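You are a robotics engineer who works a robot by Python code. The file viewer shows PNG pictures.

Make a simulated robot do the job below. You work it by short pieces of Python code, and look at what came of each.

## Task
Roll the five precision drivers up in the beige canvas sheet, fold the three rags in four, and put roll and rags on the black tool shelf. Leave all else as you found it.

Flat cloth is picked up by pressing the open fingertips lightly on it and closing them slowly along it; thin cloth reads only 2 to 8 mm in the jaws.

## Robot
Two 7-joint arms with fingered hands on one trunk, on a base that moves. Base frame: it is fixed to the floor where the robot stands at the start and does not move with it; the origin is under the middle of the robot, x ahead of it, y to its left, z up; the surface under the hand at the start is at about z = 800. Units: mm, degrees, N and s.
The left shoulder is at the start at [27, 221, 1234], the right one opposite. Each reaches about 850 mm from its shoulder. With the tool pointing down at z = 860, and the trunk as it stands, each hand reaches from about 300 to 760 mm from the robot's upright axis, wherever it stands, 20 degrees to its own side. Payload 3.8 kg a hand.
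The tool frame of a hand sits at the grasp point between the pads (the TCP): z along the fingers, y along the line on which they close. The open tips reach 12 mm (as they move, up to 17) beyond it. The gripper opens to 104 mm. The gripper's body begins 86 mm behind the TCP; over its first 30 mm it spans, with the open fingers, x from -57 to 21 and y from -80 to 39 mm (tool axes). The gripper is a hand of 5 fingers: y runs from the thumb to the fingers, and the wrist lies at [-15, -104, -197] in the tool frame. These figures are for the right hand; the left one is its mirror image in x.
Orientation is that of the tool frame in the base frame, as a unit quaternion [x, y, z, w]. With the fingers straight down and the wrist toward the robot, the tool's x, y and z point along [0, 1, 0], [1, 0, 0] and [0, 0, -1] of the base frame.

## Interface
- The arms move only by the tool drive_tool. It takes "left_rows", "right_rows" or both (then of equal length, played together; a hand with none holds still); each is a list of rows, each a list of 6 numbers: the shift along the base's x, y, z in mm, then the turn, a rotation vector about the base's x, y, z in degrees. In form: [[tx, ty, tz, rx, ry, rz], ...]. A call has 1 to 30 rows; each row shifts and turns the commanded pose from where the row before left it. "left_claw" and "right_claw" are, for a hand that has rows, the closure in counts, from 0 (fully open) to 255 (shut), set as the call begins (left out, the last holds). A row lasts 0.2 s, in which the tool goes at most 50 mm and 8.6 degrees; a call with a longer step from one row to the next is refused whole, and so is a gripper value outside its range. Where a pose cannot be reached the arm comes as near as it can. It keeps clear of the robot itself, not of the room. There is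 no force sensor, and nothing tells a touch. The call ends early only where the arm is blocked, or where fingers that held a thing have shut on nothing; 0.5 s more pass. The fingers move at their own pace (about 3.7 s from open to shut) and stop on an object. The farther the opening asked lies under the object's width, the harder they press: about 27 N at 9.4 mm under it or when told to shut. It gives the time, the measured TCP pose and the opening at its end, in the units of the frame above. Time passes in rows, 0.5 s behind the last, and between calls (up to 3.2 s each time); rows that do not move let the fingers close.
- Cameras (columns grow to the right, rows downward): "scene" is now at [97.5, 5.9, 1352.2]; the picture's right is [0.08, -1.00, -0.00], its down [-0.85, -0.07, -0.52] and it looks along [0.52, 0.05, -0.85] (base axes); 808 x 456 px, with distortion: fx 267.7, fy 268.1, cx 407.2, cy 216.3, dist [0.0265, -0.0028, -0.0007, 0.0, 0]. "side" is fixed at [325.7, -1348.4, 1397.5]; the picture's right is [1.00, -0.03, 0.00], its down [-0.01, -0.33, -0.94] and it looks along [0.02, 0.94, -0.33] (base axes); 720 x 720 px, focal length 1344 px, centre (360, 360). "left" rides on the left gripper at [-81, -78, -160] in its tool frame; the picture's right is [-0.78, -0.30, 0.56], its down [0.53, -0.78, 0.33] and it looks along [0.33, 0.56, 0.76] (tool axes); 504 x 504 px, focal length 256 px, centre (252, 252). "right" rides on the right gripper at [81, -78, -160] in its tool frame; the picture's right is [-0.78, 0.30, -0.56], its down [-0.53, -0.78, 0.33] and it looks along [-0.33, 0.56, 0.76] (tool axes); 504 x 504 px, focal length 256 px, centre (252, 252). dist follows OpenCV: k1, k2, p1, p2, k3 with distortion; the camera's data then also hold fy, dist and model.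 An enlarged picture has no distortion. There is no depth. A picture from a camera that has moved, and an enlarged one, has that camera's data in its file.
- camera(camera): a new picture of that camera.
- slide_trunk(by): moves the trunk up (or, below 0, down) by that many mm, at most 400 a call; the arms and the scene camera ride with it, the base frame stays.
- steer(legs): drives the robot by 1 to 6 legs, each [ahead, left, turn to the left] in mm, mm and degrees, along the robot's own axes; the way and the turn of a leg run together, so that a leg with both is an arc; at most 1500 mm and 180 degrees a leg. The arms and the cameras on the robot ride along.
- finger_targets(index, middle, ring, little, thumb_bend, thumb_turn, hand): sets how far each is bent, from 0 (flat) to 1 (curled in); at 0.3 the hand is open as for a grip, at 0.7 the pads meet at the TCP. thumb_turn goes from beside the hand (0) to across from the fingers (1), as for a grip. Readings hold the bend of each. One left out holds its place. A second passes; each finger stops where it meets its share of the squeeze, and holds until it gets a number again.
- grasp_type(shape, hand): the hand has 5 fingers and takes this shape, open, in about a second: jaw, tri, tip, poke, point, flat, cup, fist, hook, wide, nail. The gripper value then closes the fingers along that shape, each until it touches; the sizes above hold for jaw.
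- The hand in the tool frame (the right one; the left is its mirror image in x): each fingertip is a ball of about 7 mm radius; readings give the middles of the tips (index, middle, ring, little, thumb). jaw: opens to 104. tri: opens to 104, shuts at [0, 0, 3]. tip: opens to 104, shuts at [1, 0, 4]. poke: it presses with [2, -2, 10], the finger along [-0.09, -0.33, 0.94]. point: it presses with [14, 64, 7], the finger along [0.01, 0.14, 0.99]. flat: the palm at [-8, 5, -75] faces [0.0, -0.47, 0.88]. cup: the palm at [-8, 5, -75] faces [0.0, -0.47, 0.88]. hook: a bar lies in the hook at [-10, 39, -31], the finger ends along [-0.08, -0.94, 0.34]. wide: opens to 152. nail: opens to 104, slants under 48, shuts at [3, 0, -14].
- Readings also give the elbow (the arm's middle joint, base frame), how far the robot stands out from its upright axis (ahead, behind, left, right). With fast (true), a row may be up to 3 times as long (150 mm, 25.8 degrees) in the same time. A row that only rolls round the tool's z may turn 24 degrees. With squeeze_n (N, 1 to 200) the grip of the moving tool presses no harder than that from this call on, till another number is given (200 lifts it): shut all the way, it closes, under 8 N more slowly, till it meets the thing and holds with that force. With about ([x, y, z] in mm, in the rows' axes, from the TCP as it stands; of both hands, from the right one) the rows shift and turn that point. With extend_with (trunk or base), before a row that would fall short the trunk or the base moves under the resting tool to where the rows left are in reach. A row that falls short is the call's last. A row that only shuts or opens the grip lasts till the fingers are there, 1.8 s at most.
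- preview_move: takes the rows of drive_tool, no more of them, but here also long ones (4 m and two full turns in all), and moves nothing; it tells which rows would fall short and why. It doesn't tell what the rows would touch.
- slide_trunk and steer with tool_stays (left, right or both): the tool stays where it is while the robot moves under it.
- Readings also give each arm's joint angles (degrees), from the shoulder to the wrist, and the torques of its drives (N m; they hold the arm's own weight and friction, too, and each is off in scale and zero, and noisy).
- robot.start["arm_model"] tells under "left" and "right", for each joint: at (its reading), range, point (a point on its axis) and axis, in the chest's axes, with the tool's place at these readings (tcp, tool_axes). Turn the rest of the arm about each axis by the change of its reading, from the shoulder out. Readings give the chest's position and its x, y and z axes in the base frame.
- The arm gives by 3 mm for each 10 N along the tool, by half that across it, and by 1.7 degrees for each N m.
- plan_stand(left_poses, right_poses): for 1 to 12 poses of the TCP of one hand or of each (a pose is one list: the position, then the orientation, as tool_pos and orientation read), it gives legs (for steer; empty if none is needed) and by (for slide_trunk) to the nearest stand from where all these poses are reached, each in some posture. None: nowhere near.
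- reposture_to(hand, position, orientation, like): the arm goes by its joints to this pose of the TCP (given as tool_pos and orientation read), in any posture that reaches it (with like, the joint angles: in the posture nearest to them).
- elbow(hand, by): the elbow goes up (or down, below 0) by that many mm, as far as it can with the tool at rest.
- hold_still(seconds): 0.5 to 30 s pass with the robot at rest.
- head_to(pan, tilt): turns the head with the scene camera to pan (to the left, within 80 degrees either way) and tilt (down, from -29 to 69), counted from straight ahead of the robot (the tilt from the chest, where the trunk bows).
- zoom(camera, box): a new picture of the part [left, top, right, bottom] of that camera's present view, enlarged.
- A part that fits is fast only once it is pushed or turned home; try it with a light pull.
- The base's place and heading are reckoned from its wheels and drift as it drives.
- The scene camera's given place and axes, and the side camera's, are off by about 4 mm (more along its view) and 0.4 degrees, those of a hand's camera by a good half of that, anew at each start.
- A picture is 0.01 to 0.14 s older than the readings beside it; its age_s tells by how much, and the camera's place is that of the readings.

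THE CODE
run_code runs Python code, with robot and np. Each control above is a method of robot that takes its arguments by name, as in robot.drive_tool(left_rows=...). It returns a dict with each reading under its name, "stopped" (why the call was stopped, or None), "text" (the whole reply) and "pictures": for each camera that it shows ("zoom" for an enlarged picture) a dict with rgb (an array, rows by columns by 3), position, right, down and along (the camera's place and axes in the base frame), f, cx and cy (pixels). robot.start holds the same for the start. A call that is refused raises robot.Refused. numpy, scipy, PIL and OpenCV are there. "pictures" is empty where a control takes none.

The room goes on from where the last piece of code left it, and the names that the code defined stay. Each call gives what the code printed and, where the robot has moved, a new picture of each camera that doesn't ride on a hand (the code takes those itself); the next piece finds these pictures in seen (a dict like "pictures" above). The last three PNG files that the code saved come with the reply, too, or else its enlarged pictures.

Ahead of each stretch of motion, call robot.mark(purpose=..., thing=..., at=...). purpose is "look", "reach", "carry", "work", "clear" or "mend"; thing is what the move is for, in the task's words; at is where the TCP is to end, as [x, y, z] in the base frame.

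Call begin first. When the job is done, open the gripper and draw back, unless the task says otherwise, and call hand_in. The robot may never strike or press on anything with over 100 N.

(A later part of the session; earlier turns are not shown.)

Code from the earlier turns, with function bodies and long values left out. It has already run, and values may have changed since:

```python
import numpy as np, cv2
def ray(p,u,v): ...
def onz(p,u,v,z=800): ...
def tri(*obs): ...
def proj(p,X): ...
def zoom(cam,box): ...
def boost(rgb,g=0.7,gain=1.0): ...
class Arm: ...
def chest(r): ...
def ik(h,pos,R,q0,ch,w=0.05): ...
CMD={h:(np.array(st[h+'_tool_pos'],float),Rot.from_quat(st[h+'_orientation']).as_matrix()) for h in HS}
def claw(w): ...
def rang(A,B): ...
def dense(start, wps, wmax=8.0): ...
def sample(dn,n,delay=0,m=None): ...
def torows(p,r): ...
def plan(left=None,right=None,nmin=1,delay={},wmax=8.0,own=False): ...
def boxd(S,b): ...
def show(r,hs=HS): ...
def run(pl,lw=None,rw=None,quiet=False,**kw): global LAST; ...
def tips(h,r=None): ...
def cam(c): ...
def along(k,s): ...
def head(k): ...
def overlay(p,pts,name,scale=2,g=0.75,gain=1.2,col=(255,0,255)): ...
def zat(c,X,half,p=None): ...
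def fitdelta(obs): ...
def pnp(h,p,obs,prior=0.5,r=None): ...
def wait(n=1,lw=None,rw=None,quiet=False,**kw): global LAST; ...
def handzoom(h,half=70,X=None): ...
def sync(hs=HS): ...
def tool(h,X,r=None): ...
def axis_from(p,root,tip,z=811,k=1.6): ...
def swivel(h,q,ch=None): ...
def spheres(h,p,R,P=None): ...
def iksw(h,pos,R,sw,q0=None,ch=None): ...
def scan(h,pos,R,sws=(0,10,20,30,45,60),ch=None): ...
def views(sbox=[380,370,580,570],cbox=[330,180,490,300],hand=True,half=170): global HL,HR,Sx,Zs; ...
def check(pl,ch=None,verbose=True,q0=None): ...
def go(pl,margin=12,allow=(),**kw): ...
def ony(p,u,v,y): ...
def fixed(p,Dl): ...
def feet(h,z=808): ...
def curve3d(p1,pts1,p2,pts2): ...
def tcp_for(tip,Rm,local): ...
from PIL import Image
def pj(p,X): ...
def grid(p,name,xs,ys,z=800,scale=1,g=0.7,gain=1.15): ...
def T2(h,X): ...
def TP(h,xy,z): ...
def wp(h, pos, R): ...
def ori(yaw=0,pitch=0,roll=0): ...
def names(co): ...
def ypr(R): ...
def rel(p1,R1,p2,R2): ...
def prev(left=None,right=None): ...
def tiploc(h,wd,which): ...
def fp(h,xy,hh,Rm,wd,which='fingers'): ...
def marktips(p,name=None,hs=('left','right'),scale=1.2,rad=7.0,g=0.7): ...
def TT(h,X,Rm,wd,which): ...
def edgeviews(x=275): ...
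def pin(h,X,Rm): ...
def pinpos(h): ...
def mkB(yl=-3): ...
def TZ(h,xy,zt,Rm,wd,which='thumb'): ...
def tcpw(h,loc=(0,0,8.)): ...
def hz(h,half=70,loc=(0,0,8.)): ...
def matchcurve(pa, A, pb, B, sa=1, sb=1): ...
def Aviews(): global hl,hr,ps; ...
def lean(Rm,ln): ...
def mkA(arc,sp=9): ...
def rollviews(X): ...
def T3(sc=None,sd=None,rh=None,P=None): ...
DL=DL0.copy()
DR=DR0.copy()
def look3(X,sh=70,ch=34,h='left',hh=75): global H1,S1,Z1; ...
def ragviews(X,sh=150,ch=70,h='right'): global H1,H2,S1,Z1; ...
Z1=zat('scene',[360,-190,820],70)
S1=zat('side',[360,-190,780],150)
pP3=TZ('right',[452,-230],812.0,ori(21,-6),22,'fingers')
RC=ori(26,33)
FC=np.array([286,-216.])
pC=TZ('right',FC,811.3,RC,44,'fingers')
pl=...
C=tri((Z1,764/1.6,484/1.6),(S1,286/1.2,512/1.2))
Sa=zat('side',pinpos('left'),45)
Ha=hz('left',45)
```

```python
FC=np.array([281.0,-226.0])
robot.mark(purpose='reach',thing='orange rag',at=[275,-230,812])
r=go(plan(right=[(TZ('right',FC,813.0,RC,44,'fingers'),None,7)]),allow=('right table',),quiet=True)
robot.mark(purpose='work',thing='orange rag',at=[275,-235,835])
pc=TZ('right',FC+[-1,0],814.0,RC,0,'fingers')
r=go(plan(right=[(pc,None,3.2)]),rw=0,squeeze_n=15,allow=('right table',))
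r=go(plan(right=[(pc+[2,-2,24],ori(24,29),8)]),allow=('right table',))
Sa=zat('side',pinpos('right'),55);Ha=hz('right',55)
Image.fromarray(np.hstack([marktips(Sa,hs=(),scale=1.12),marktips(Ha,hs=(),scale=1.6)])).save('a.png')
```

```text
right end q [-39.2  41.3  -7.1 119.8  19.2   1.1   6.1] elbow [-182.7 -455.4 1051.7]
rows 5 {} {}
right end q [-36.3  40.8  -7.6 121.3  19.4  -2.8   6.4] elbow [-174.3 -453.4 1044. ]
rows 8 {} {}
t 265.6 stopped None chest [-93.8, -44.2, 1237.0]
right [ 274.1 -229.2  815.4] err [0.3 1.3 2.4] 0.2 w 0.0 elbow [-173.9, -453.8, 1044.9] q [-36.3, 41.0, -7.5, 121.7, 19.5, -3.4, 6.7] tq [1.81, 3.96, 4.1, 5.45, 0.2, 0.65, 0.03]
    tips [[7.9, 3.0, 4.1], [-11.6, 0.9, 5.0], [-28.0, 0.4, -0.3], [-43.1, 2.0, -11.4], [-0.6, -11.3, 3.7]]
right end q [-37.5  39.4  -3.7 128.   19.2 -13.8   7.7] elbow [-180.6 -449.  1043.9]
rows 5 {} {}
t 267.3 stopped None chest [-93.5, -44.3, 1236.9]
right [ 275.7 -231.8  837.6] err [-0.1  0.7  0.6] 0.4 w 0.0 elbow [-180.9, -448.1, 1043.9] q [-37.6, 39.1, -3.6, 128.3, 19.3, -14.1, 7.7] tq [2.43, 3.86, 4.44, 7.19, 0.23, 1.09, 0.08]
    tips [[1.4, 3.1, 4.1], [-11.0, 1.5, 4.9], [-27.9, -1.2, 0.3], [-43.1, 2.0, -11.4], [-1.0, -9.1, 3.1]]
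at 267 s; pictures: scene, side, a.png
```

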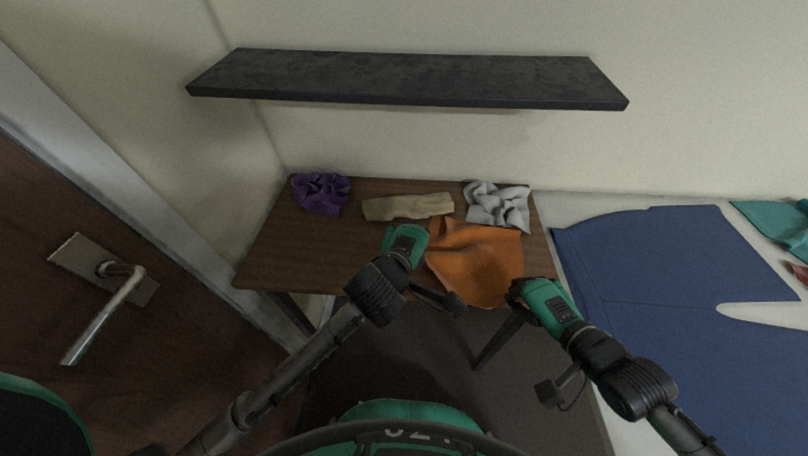

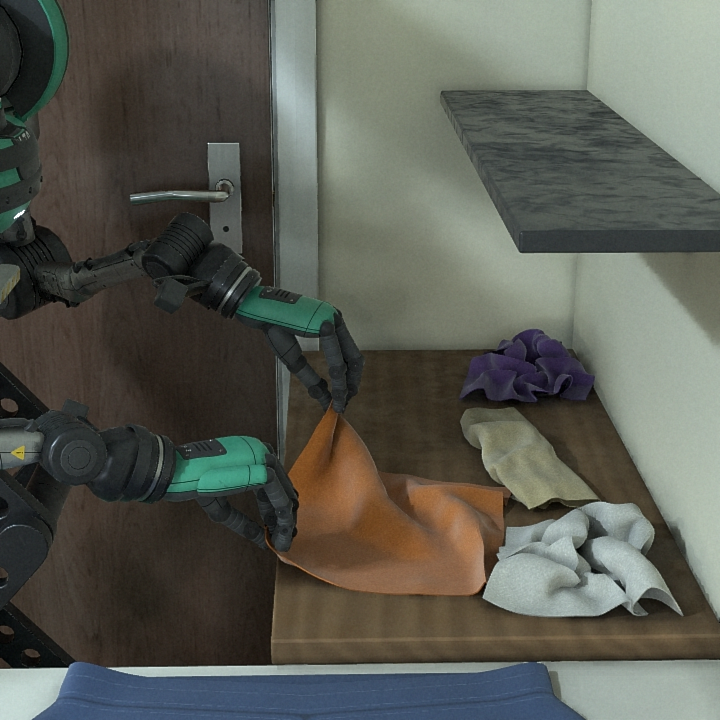

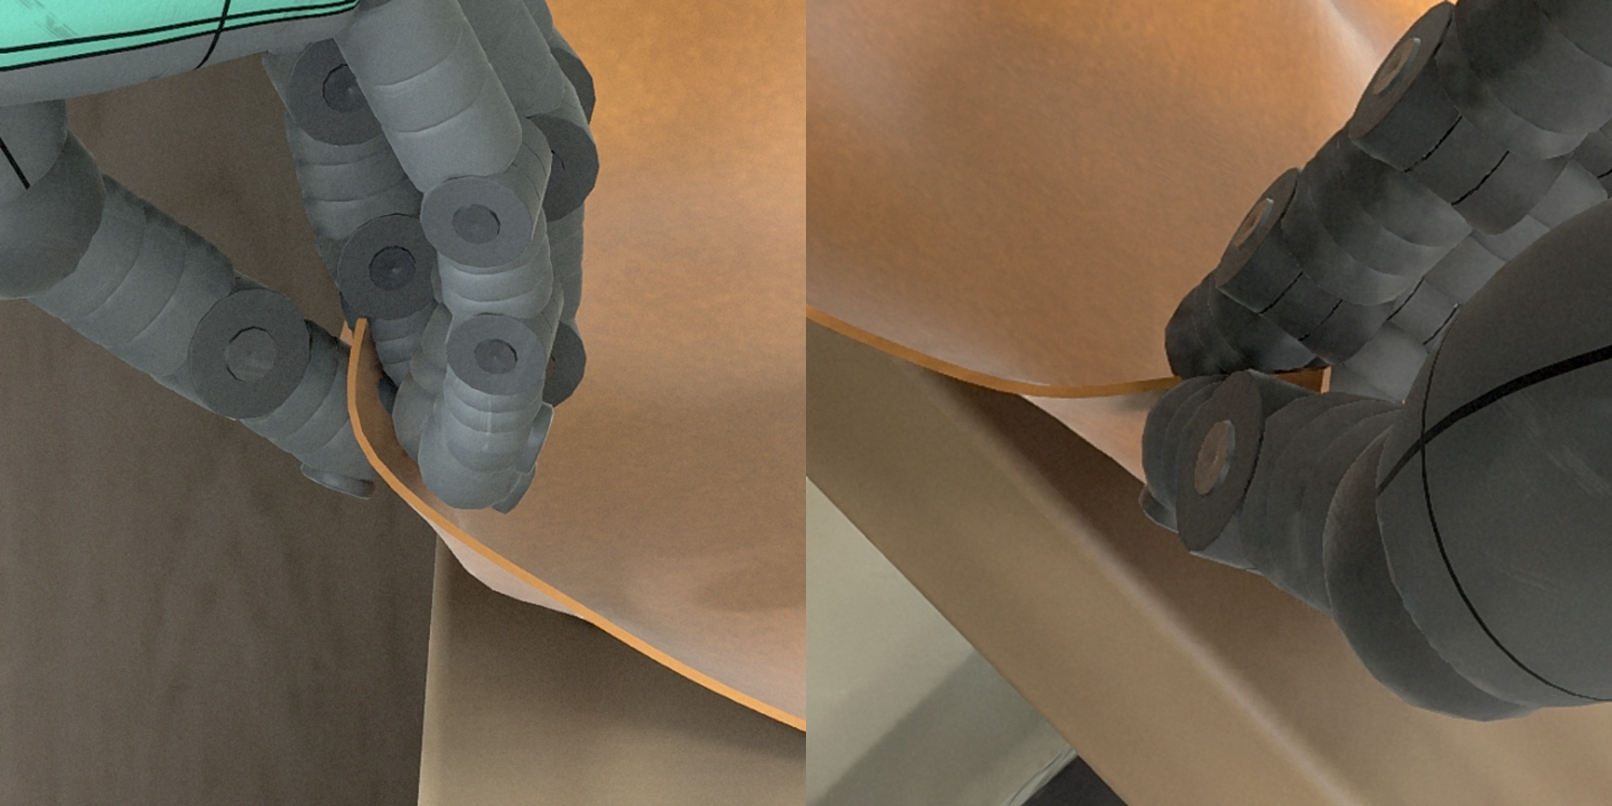

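```python
robot.mark(purpose='work',thing='orange rag',at=[258,-275,905])
RL_=ori(-10,2);RR_=ori(10,2)
pl=plan(left=[(pin('left',[250,-38,898],RL_),RL_,12)],right=[(pin('right',[250,-276,898],RR_),RR_,12)])
r=go(pl)
print(pinpos('left'),pinpos('right'))
ragviews([360,-160,830])
```

```text
left end q [  0.7   9.5 -45.4 132.4 -17.7 -91.3  31.8] elbow [-46.1 204.1 942.6]
right end q [-25.6  44.1   5.9 143.   29.6 -68.8  22.3] elbow [-129.2 -470.7 1038.8]
rows 9 {'right limit': (4, 9), 'hands': (38, (14, 14), 9), 'right ikerr': (np.float64(6.1), np.float64(1.6), 9)} {'q2': (np.float64(9.5), 9)}
NOT RUN: ['right ikerr']
Traceback (most recent call last):
  File "code140", line 4, in <module>
    r=go(pl)
  File "code47", line 31, in go
    if bad: print('NOT RUN:',bad);raise SystemExit
                                  ^^^^^^^^^^^^^^^^
SystemExit
at 267 s; pictures: none, as the robot has not moved
```

```python
RL_=ori(-12,-6);RR_=ori(12,-6)
pl=plan(left=[(pin('left',[250,-38,885],RL_),RL_,12)],right=[(pin('right',[272,-262,860],ori(18,8)),ori(18,8),12),(pin('right',[250,-276,885],RR_),RR_,12)])
r=go(pl)
print(pinpos('left'),pinpos('right'))
ragviews([360,-160,830])
```

```text
left end q [  4.7   7.4 -42.8 127.9  -9.8 -97.1  29. ] elbow [-25.  194.5 943.2]
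right end q [-18.3  48.7   0.1 140.1  33.3 -75.2  24.3] elbow [ -98.2 -484.7 1044.7]
rows 8 {'hands': (35, (14, 14), 8)} {'q2': (np.float64(7.4), 8)}
t 269.4 stopped None chest [-93.3, -44.3, 1236.9]
left [252.8 -47.4 893.3] err [-0.1 -0.1  0.4] 0.5 w 0.0 elbow [0.2, 219.8, 949.0] q [10.0, 12.6, -46.7, 128.0, -5.3, -98.0, 35.5] tq [6.28, -2.37, 2.24, 5.77, -0.47, 0.17, -0.15]
    tips [[-5.6, 10.7, 4.9], [10.7, 10.4, 4.2], [28.9, 3.1, 0.2], [42.2, 4.1, -11.9], [0.8, -0.2, 2.1]]
right [ 254.  -277.4  895.1] err [0.1 1.3 0.7] 0.4 w 0.0 elbow [-99.2, -479.8, 1040.0] q [-18.0, 47.4, 0.3, 140.2, 33.3, -76.2, 23.6] tq [5.45, 6.74, 6.11, 4.73, -0.28, 0.56, -0.07]
    tips [[1.4, 3.1, 4.1], [-11.0, 1.5, 4.9], [-27.9, -1.2, 0.3], [-43.1, 2.0, -11.4], [-0.3, -7.7, 3.1]]
[250. -38. 885.] [ 250. -276.  885.]
at 269 s; pictures: scene, side, c.png, a.png, b.png
```

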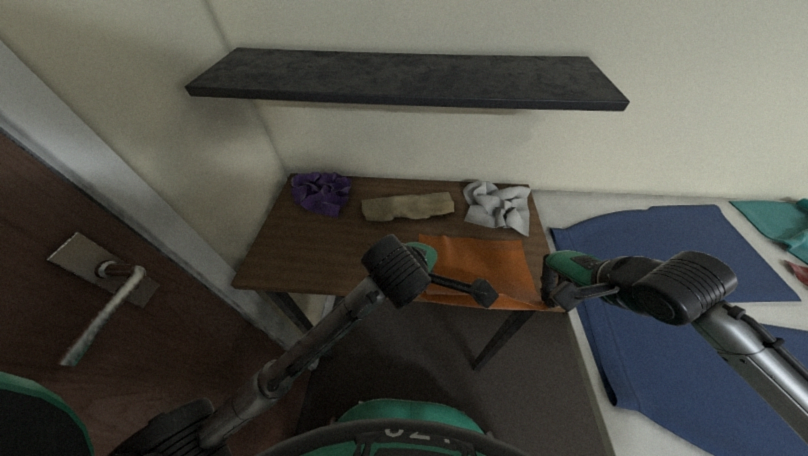

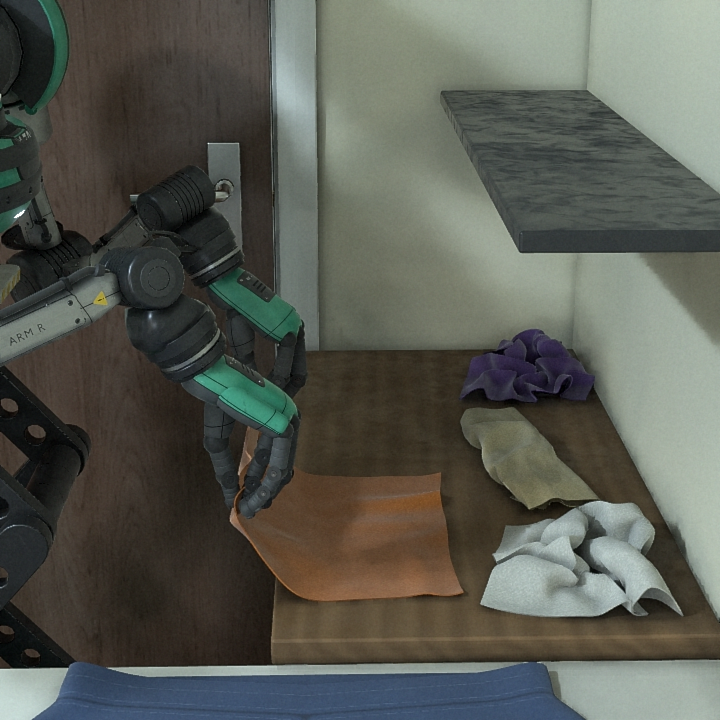

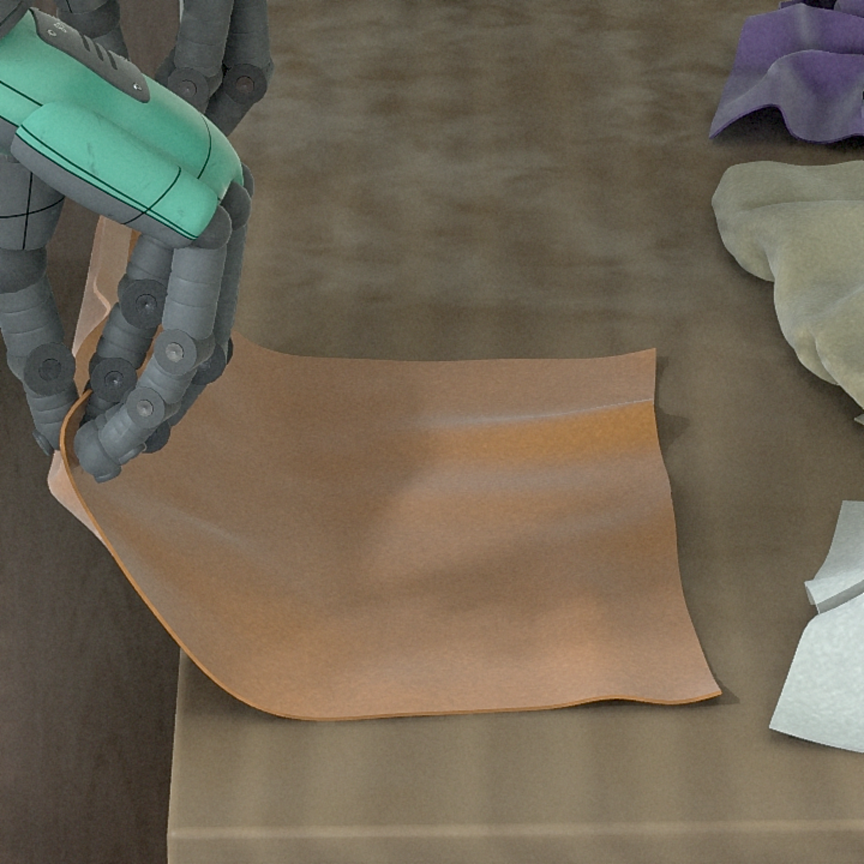

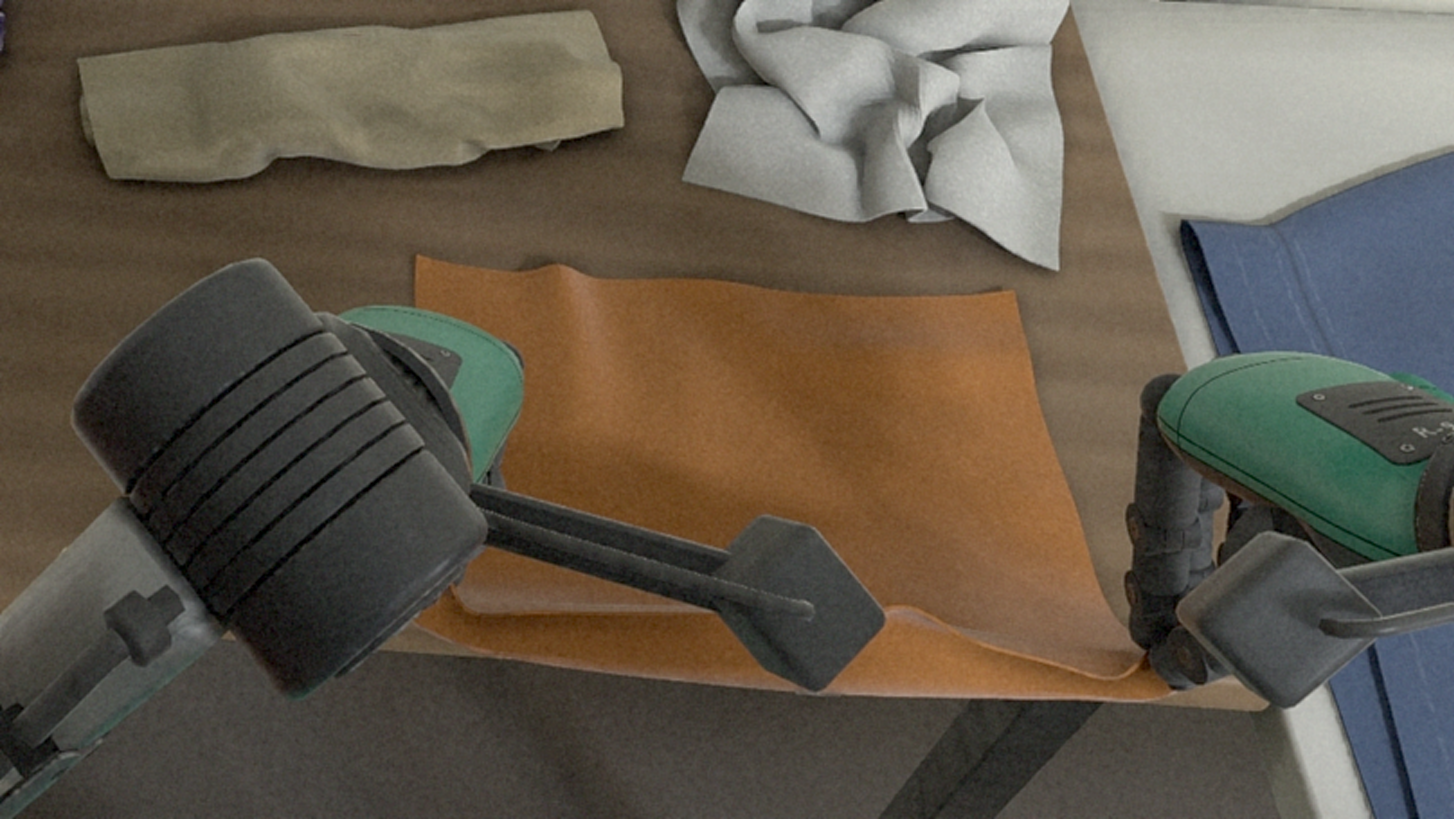

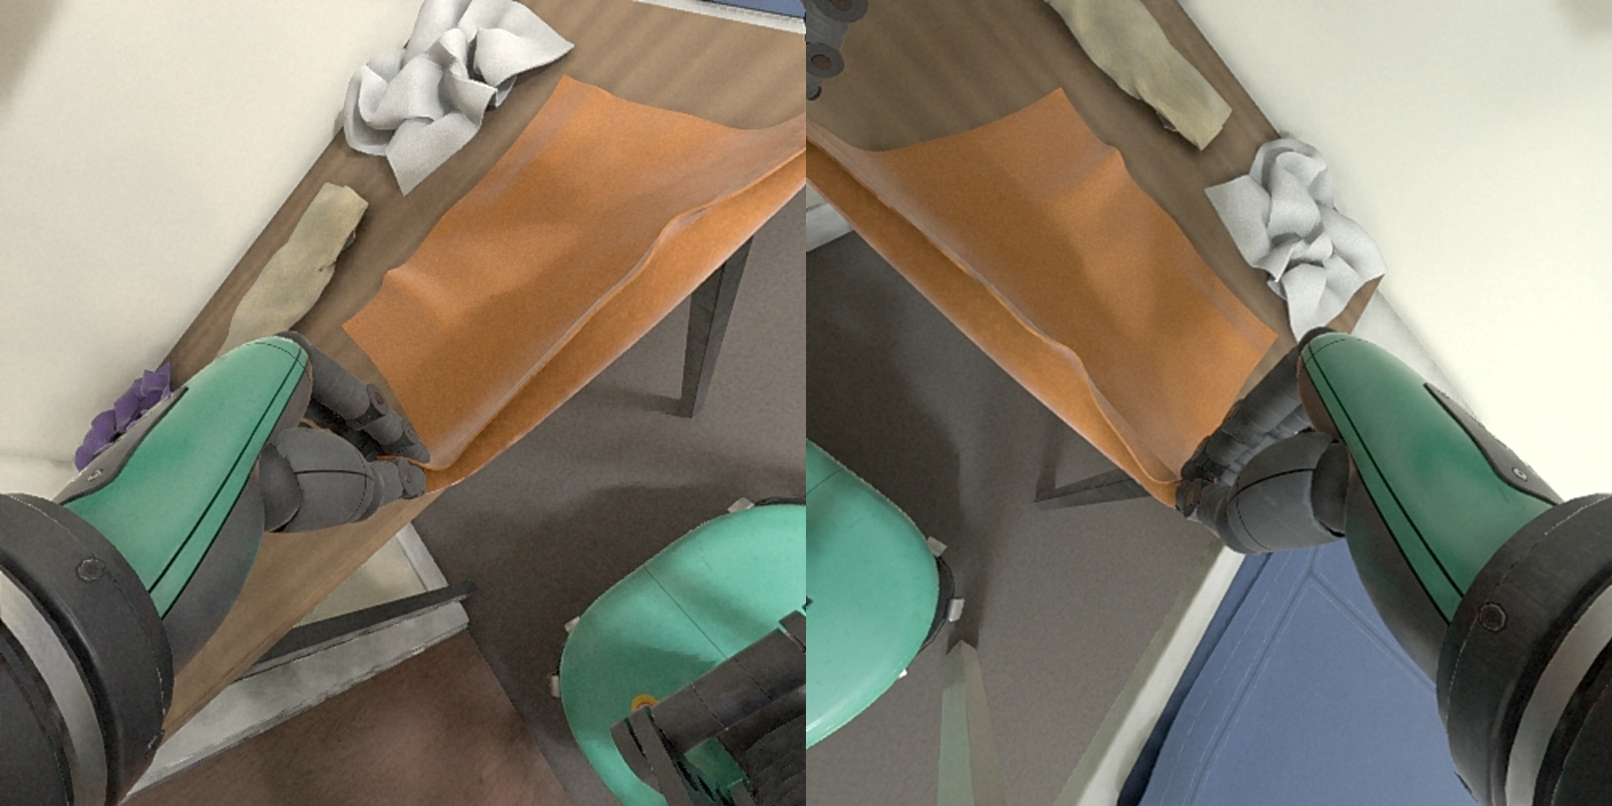

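```python
B=tri((Z1,417/1.8,255/1.8),(S1,655/1.2,349/1.2));D=tri((Z1,1014/1.8,291/1.8),(S1,720/1.2,692/1.2));print(B,D)
B=B[0];D=D[0]
robot.mark(purpose='work',thing='orange rag',at=[410,-275,845])
xe=(B[0]+D[0])/2
pts=[(xe-150,910,-4),(xe-100,906,-4),(xe-62,878,-8),(xe-40,845,-12)]
def both(pts,yl,yr,sp=20,yw=10,dxl=0,dxr=0):
    Lw=[];Rw=[]
    for x,z,pt in pts:
        a=ori(-yw,pt);b=ori(yw,pt)
        Lw.append((pin('left',[x+dxl,yl,z],a),a,sp));Rw.append((pin('right',[x+dxr,yr,z],b),b,sp))
    return plan(left=Lw,right=Rw)
ym=(B[1]+D[1])/2;print(xe,ym)
r=go(both(pts,ym+120,ym-120,sp=18))
ragviews([380,-160,820],sh=130,ch=62)
```

```text
(array([446.9, -33.1, 802.6]), [0.2, 0.2]) (array([ 445.7, -292.3,  803.8]), [0.4, 0.4])
446.28345351806934 -162.69294451104048
left end q [ 29.9   1.5 -36.3  89.3   5.7 -87.5  27.1] elbow [ 98.7 166.6 983.8]
right end q [ 21.8  35.  -20.9 100.8  33.9 -79.8  13.7] elbow [  49.5 -424.7 1010.9]
rows 12 {'hands': (25, (14, 14), 12)} {'q2': (np.float64(1.5), 12)}
t 272.2 stopped None chest [-93.0, -44.2, 1236.3]
left [410.1 -52.9 853.2] err [ 0.5 -0.9  0.5] 0.2 w 0.0 elbow [126.8, 204.0, 1003.0] q [37.4, 9.5, -47.0, 89.4, 16.1, -85.8, 37.0] tq [13.32, -0.8, 4.84, 5.06, -0.76, -0.26, -0.23]
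    tips [[-5.6, 10.7, 4.9], [10.7, 10.4, 4.2], [28.9, 3.1, 0.2], [42.2, 4.1, -11.9], [0.8, -0.2, 2.1]]
right [ 411.6 -283.7  855.6] err [1.  1.7 1.4] 0.2 w 0.0 elbow [52.1, -426.1, 1013.2] q [22.6, 35.5, -21.7, 100.8, 34.4, -80.1, 14.6] tq [11.73, 6.0, 7.4, 4.72, -0.78, 0.34, -0.08]
    tips [[1.4, 3.1, 4.1], [-11.0, 1.5, 4.9], [-27.9, -1.2, 0.3], [-43.1, 2.0, -11.4], [-0.3, -7.7, 3.1]]
at 272 s; pictures: scene, side, c.png, a.png, b.png
```

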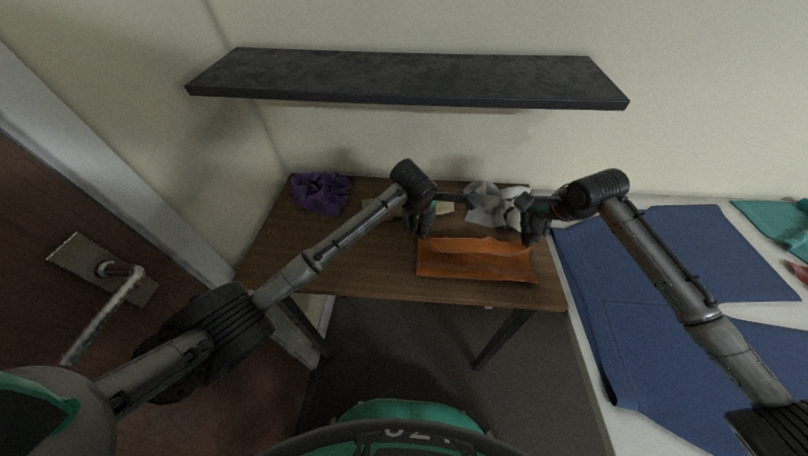

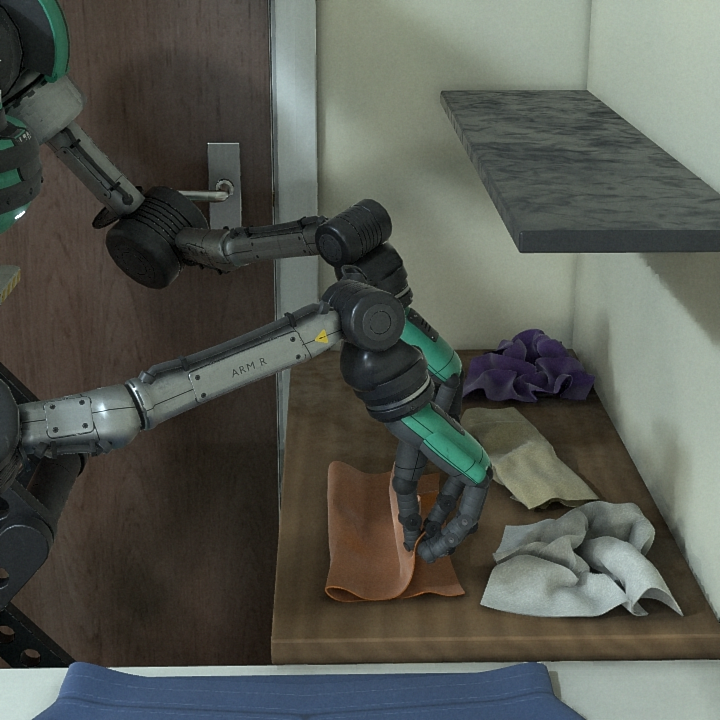

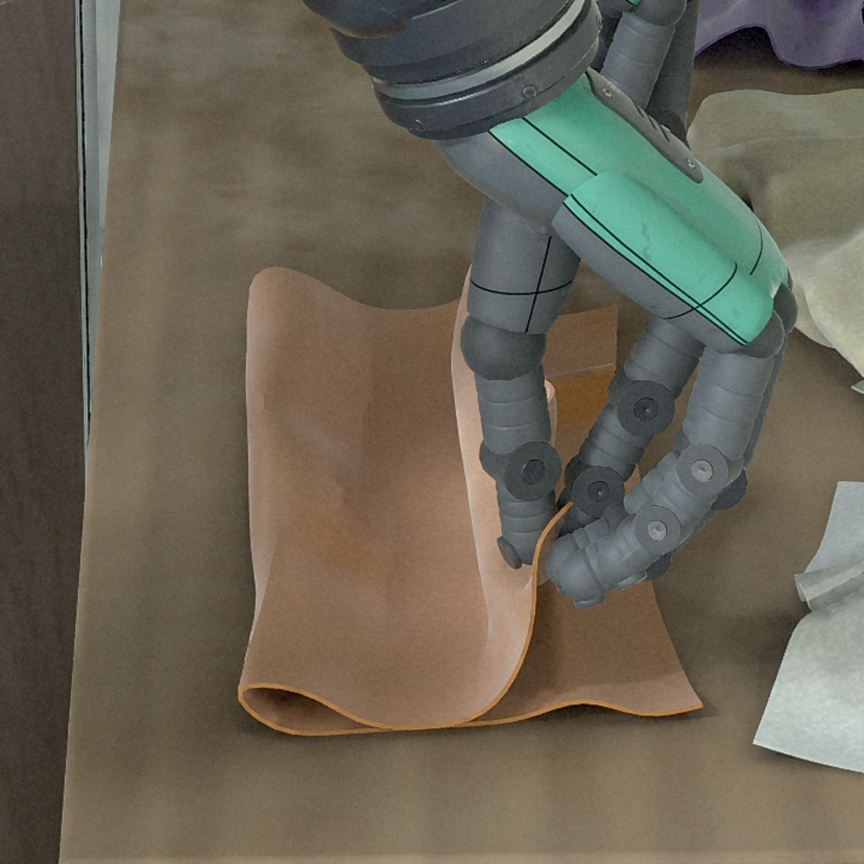

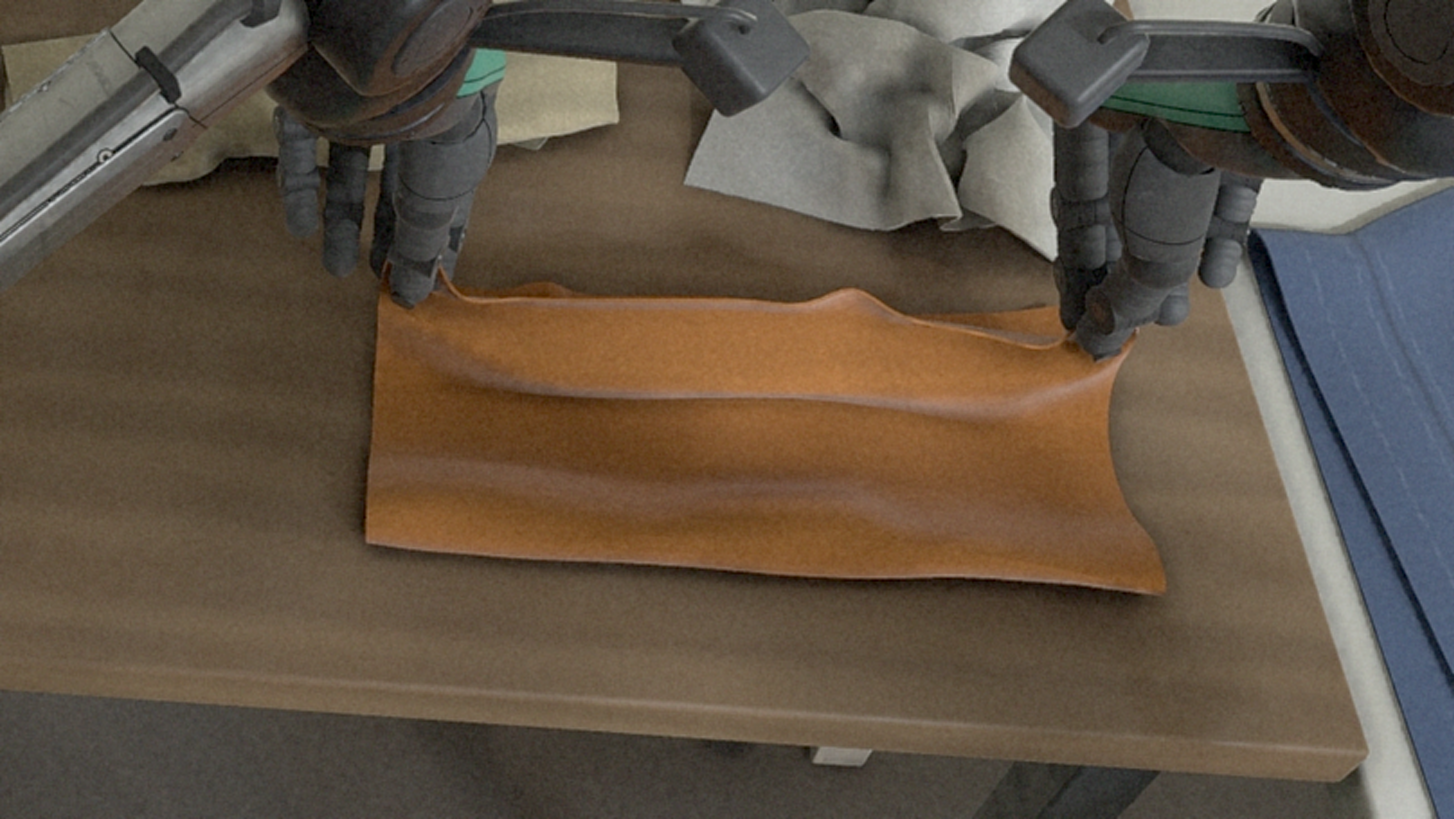

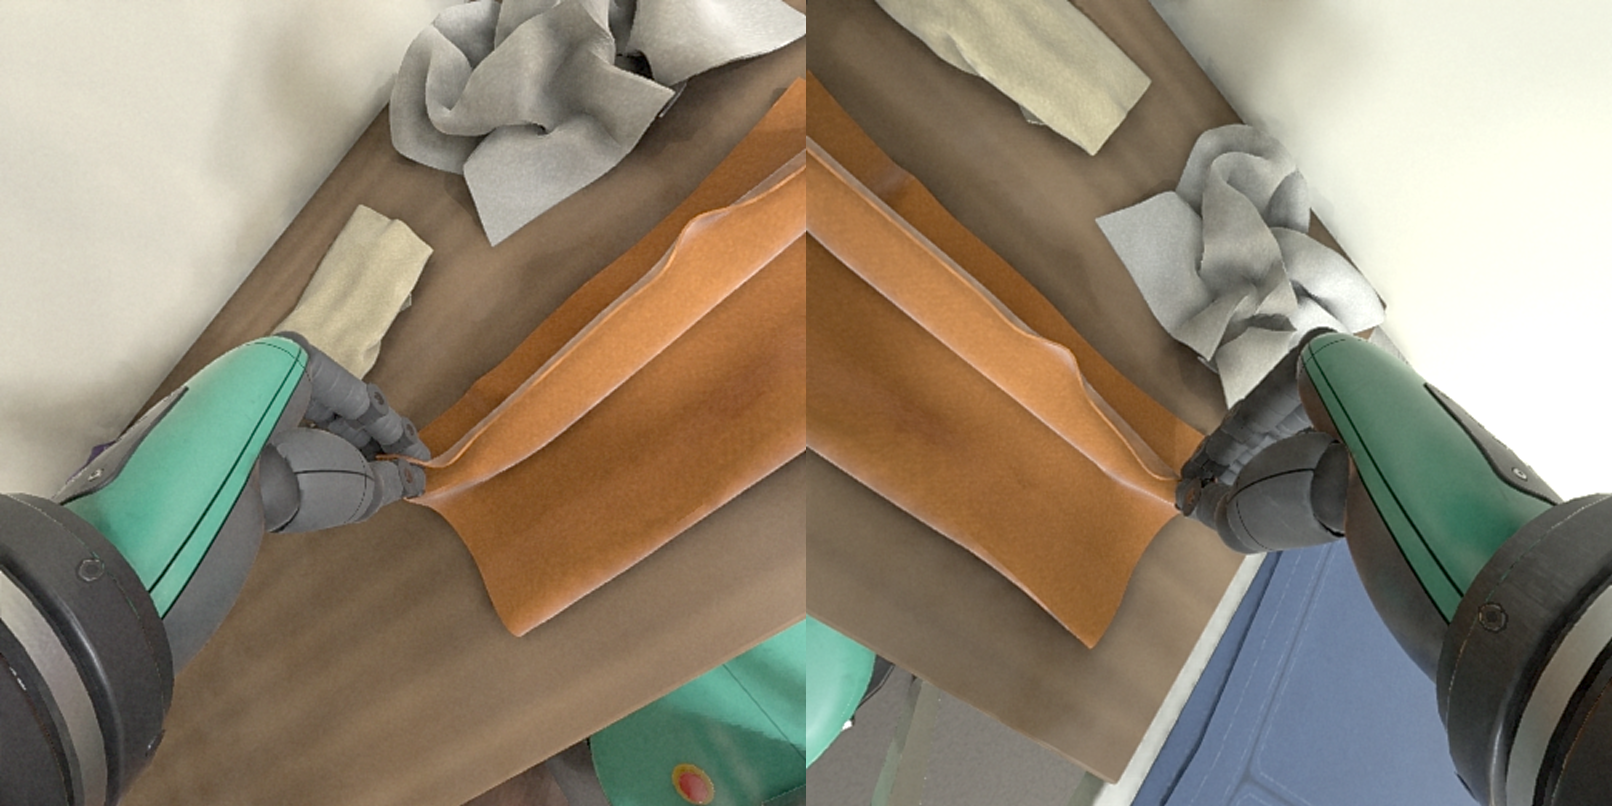

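```python
r=go(both([(xe-27,828,-14),(xe-20,814.5,-16)],ym+118,ym-118,sp=8),allow=('left table','right table'),quiet=True)
print(tips('left')+DL,tips('right')+DR)
robot.mark(purpose='clear',thing='orange rag',at=[430,-283,860])
pL,RL_=CMD['left'];pR,RR_=CMD['right']
r=go(plan(left=[(pL+[3,0,5],None,1.3)],right=[(pR+[3,0,5],None,1.3)]),lw=24,rw=24,allow=('left table','right table'))
ragviews([380,-160,820],sh=130,ch=62)
```

```text
left end q [ 40.5   5.8 -46.7  76.6  18.4 -81.7  33.6] elbow [ 139.9  184.5 1012.9]
right end q [ 27.8  31.4 -25.1  89.3  33.7 -78.7  11.1] elbow [  76.1 -406.8 1012.1]
rows 6 {'hands': (16, (14, 14), 6)} {'q2': (np.float64(5.8), 6)}
[[436.8 -52.1 810.2]
 [439.5 -36.1 811. ]
 [436.7 -17.1 816.9]
 [443.2  -4.8 828.4]
 [428.3 -44.2 815.9]] [[ 430.  -276.8  814.3]
 [ 430.4 -289.3  814. ]
 [ 431.9 -306.2  819.2]
 [ 440.7 -320.1  829.6]
 [ 420.3 -280.2  818.3]]
left end q [ 41.1   5.5 -46.2  76.3  18.5 -82.2  33.2] elbow [ 141.8  182.9 1014.9]
right end q [ 28.6  31.2 -25.1  89.   33.9 -79.3  11. ] elbow [  79.2 -406.  1013.5]
rows 6 {'hands': (16, (14, 14), 0)} {'q2': (np.float64(5.5), 6)}
t 276.0 stopped None chest [-93.1, -44.3, 1236.3]
left [433.3 -53.8 826.3] err [ 0.5  0.3 -0.8] 0.3 w 25.5 elbow [142.0, 183.0, 1015.0] q [41.1, 5.4, -46.4, 76.2, 18.2, -82.3, 33.4] tq [13.66, -2.81, 3.58, 6.1, -0.23, 0.38, -0.01]
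    tips [[-5.8, 18.8, 4.5], [11.0, 19.1, 4.0], [27.8, 19.4, 0.0], [42.1, 21.8, -11.7], [-0.4, -20.1, 3.1]]
right [ 434.5 -282.5  829.5] err [0.7 0.8 0.9] 0.3 w 24.4 elbow [79.9, -404.8, 1014.1] q [28.8, 31.1, -25.2, 89.1, 33.6, -79.7, 11.3] tq [13.56, 3.0, 6.05, 5.59, 0.03, 0.51, 0.07]
    tips [[6.3, 18.5, 3.4], [-10.4, 18.7, 4.2], [-28.1, 20.3, 0.7], [-43.7, 22.3, -11.8], [0.6, -20.3, 3.4]]
at 276 s; pictures: scene, side, c.png, a.png, b.png
```

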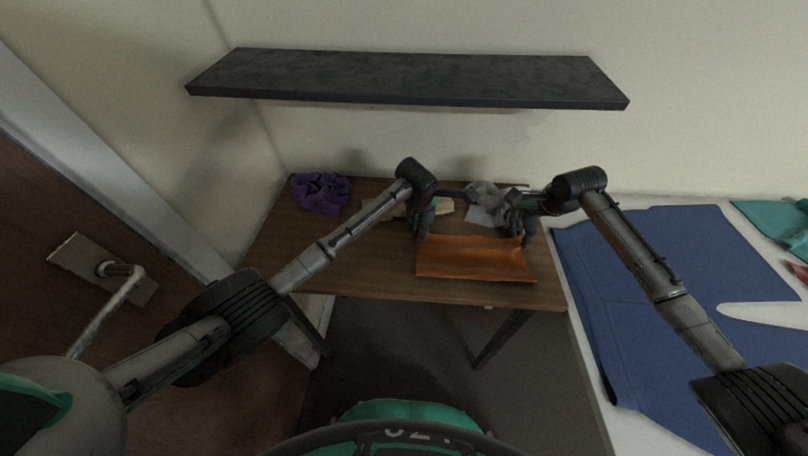

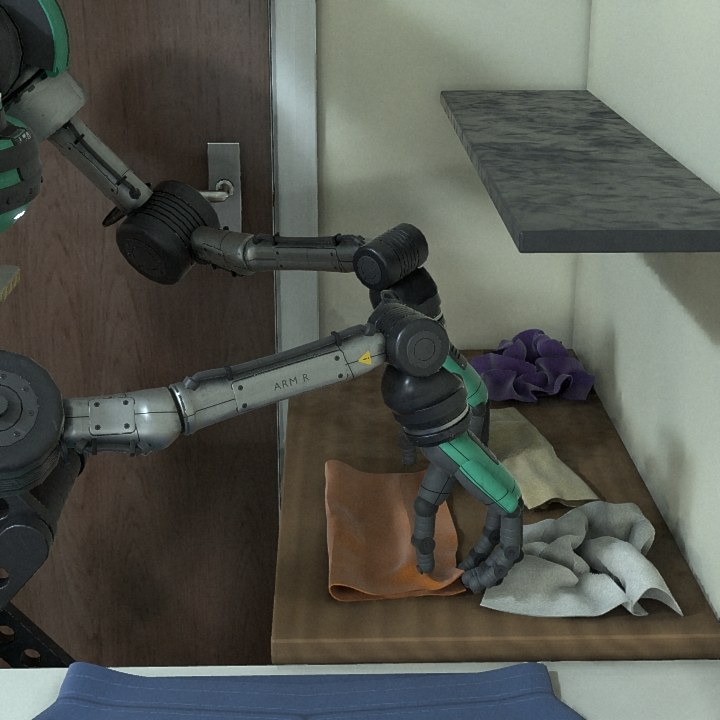

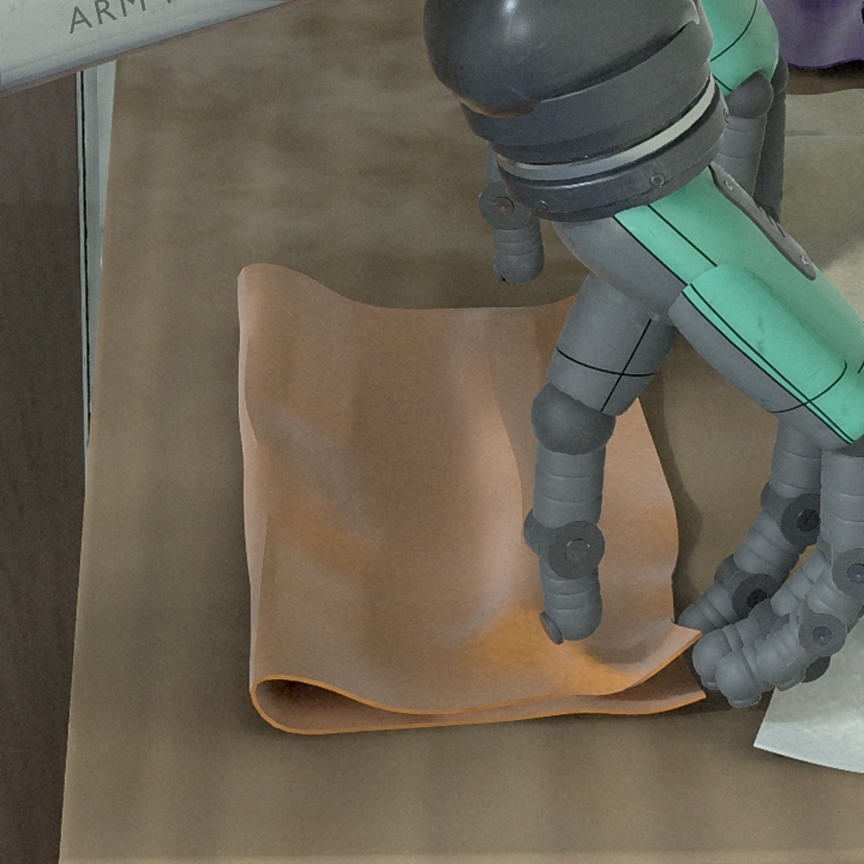

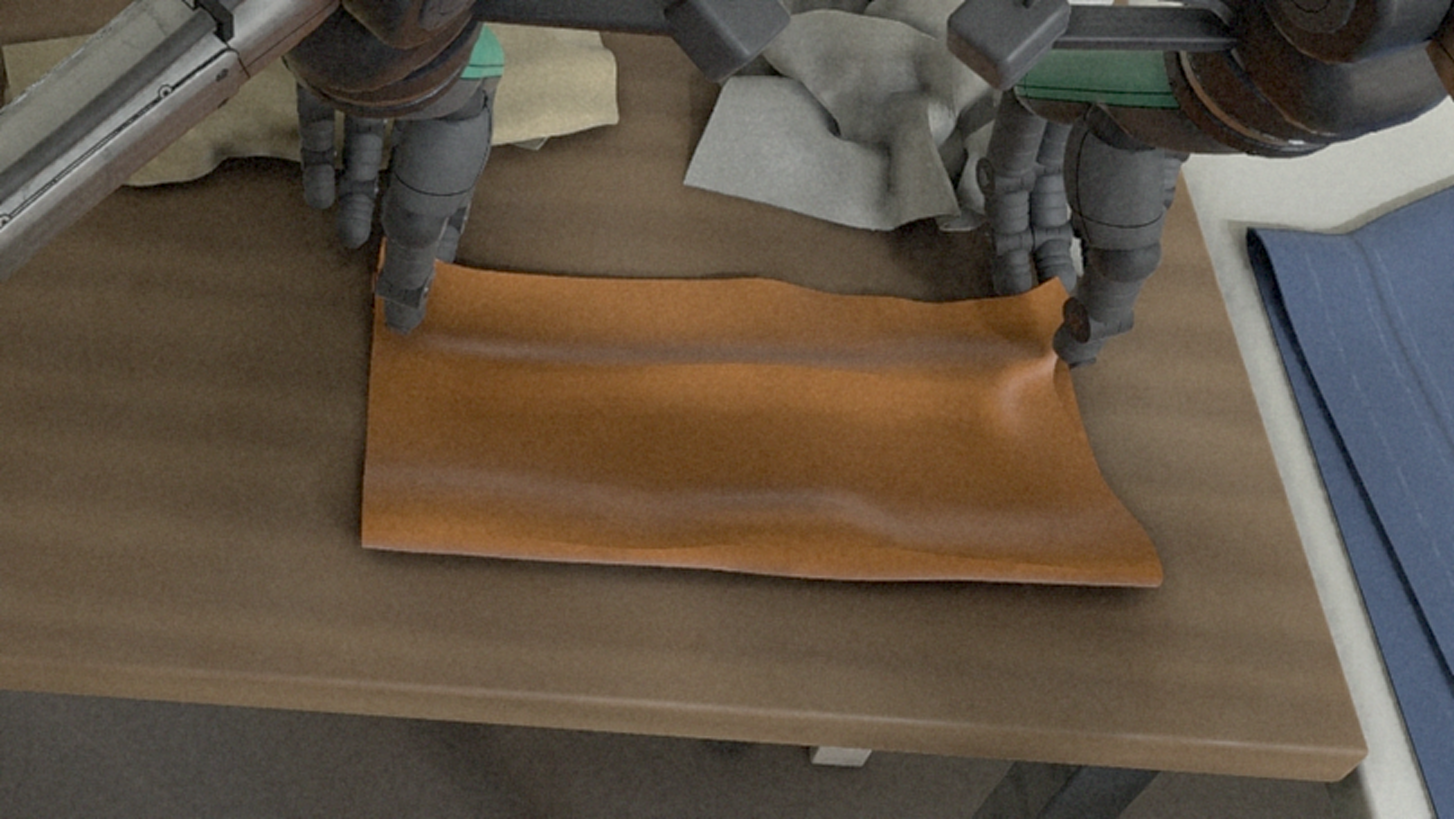

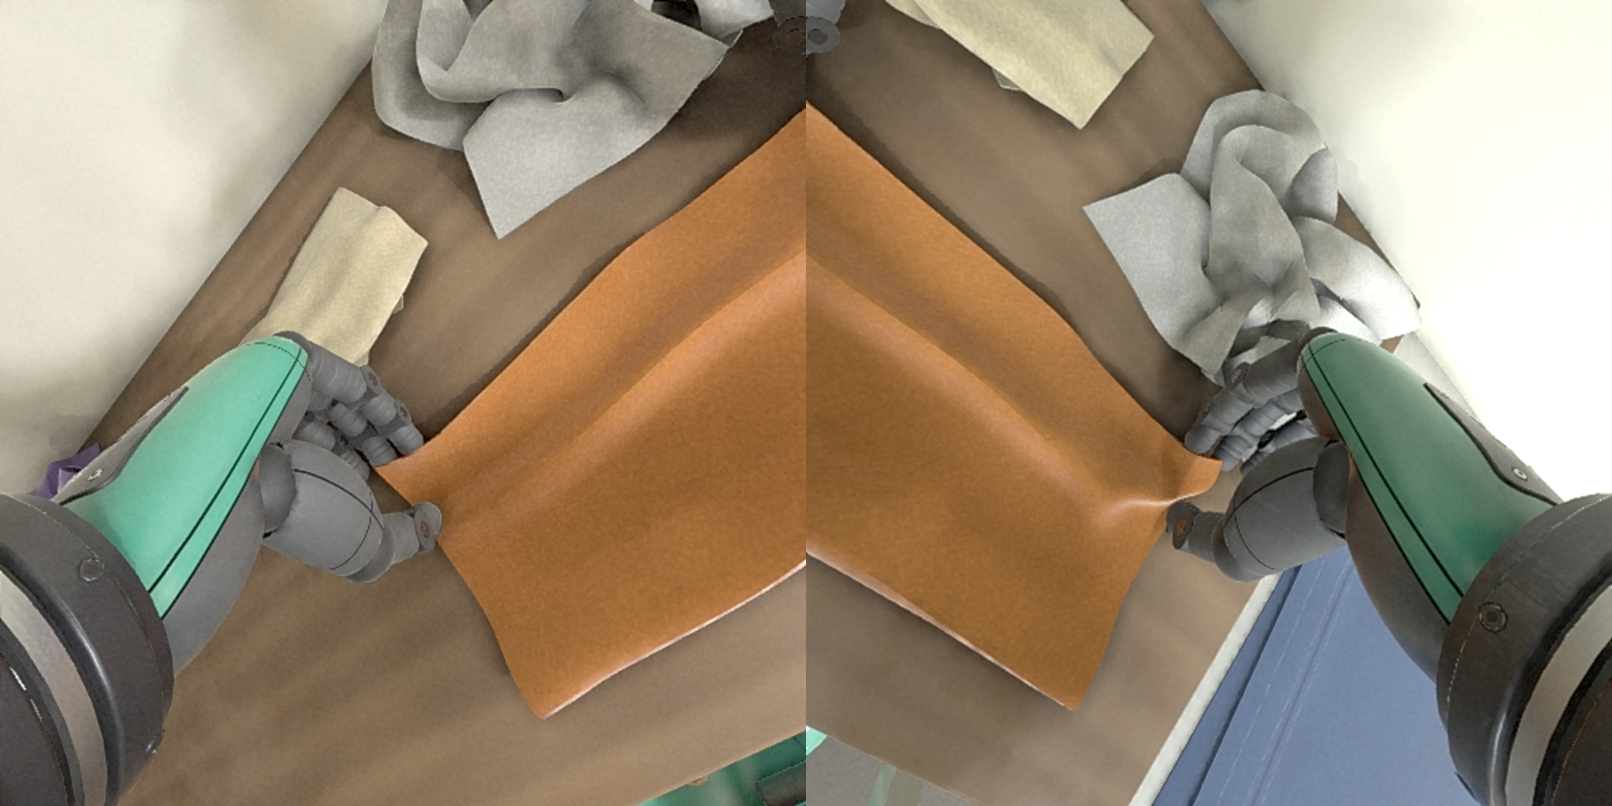

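```python
pL,RL_=CMD['left'];pR,RR_=CMD['right']
RM=ori(88,0.5)
pM=T2('right',[376,-163,0]);pM[2]=815.6
pl=plan(left=[(pL+[7,9,3],None,6),(pL+[6,20,25],None,12),(np.array([385,45,905.]),ori(-8,14),22)],
        right=[(pR+[6,-10,3],None,6),(pR+[4,-16,28],None,12),(np.array([395,-225,885.]),ori(50,-4),25),(pM+[0,0,38],RM,20)],own=True)
res=check(pl)
```

```text
left end q [ 17.2  33.6 -40.  123.2   1.3 -70.3  44.8] elbow [ 29.8 322.3 993.1]
right end q [ 30.9  30.5 -30.4  90.2  71.9 -81.5 -61.2] elbow [  88.4 -400.9 1016. ]
rows 16 {'hands': (16, (14, 14), 0), 'left lever': (-32, 16, 16), 'left leftwall': (7, 16, 16)} {'q2': (np.float64(5.5), 0)}
at 276 s; pictures: none, as the robot has not moved
```

```python
pl=plan(left=[(pL+[7,9,3],None,6),(pL+[8,22,25],None,12),(np.array([452,0,880.]),ori(-6,4),14)],
        right=[(pR+[6,-10,3],None,6),(pR+[4,-16,28],None,12),(np.array([395,-225,885.]),ori(50,-4),25),(pM+[0,0,38],RM,20)],own=True)
robot.mark(purpose='reach',thing='orange rag',at=[378,-166,853])
r=go(pl,rw=52)
ragviews([380,-160,820],sh=130,ch=62)
print(tips('right')+DR)
```

```text
left end q [ 32.7  18.5 -43.6  99.1   7.9 -75.2  40.3] elbow [104.4 249.7 997.4]
right end q [ 30.9  30.5 -30.4  90.2  71.9 -81.5 -61.2] elbow [  88.4 -400.9 1016. ]
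rows 16 {'hands': (16, (14, 14), 0), 'left lever': (25, 16, 16)} {'q2': (np.float64(5.5), 0)}
t 279.8 stopped None chest [-93.3, -44.4, 1236.3]
left [451.8   0.4 880.3] err [-0.2  0.4  0.3] 0.2 w 25.5 elbow [104.8, 249.0, 997.0] q [32.7, 18.3, -43.6, 99.1, 7.6, -75.6, 40.2] tq [11.95, -0.67, 4.38, 5.93, -0.42, 0.56, -0.02]
    tips [[-5.8, 18.8, 4.5], [11.0, 19.1, 4.0], [27.8, 19.4, 0.0], [42.1, 21.8, -11.7], [-0.4, -20.1, 3.1]]
right [ 378.5 -164.5  854.2] err [0.  1.5 0.6] 0.3 w 50.9 elbow [90.0, -402.9, 1018.1] q [31.5, 31.0, -31.3, 90.2, 72.7, -80.9, -60.7] tq [13.01, 1.54, 6.73, 5.18, 0.81, 0.6, 0.03]
    tips [[6.7, 33.6, 3.4], [-11.1, 33.1, 3.7], [-28.4, 33.1, -0.3], [-42.9, 35.0, -12.0], [0.1, -33.8, 2.7]]
[[ 370.6 -127.6  845.7]
 [ 388.3 -128.8  845.3]
 [ 405.6 -129.5  849.2]
 [ 420.2 -128.3  860.9]
 [ 374.6 -195.2  845.7]]
at 280 s; pictures: scene, side, c.png, a.png, b.png
```

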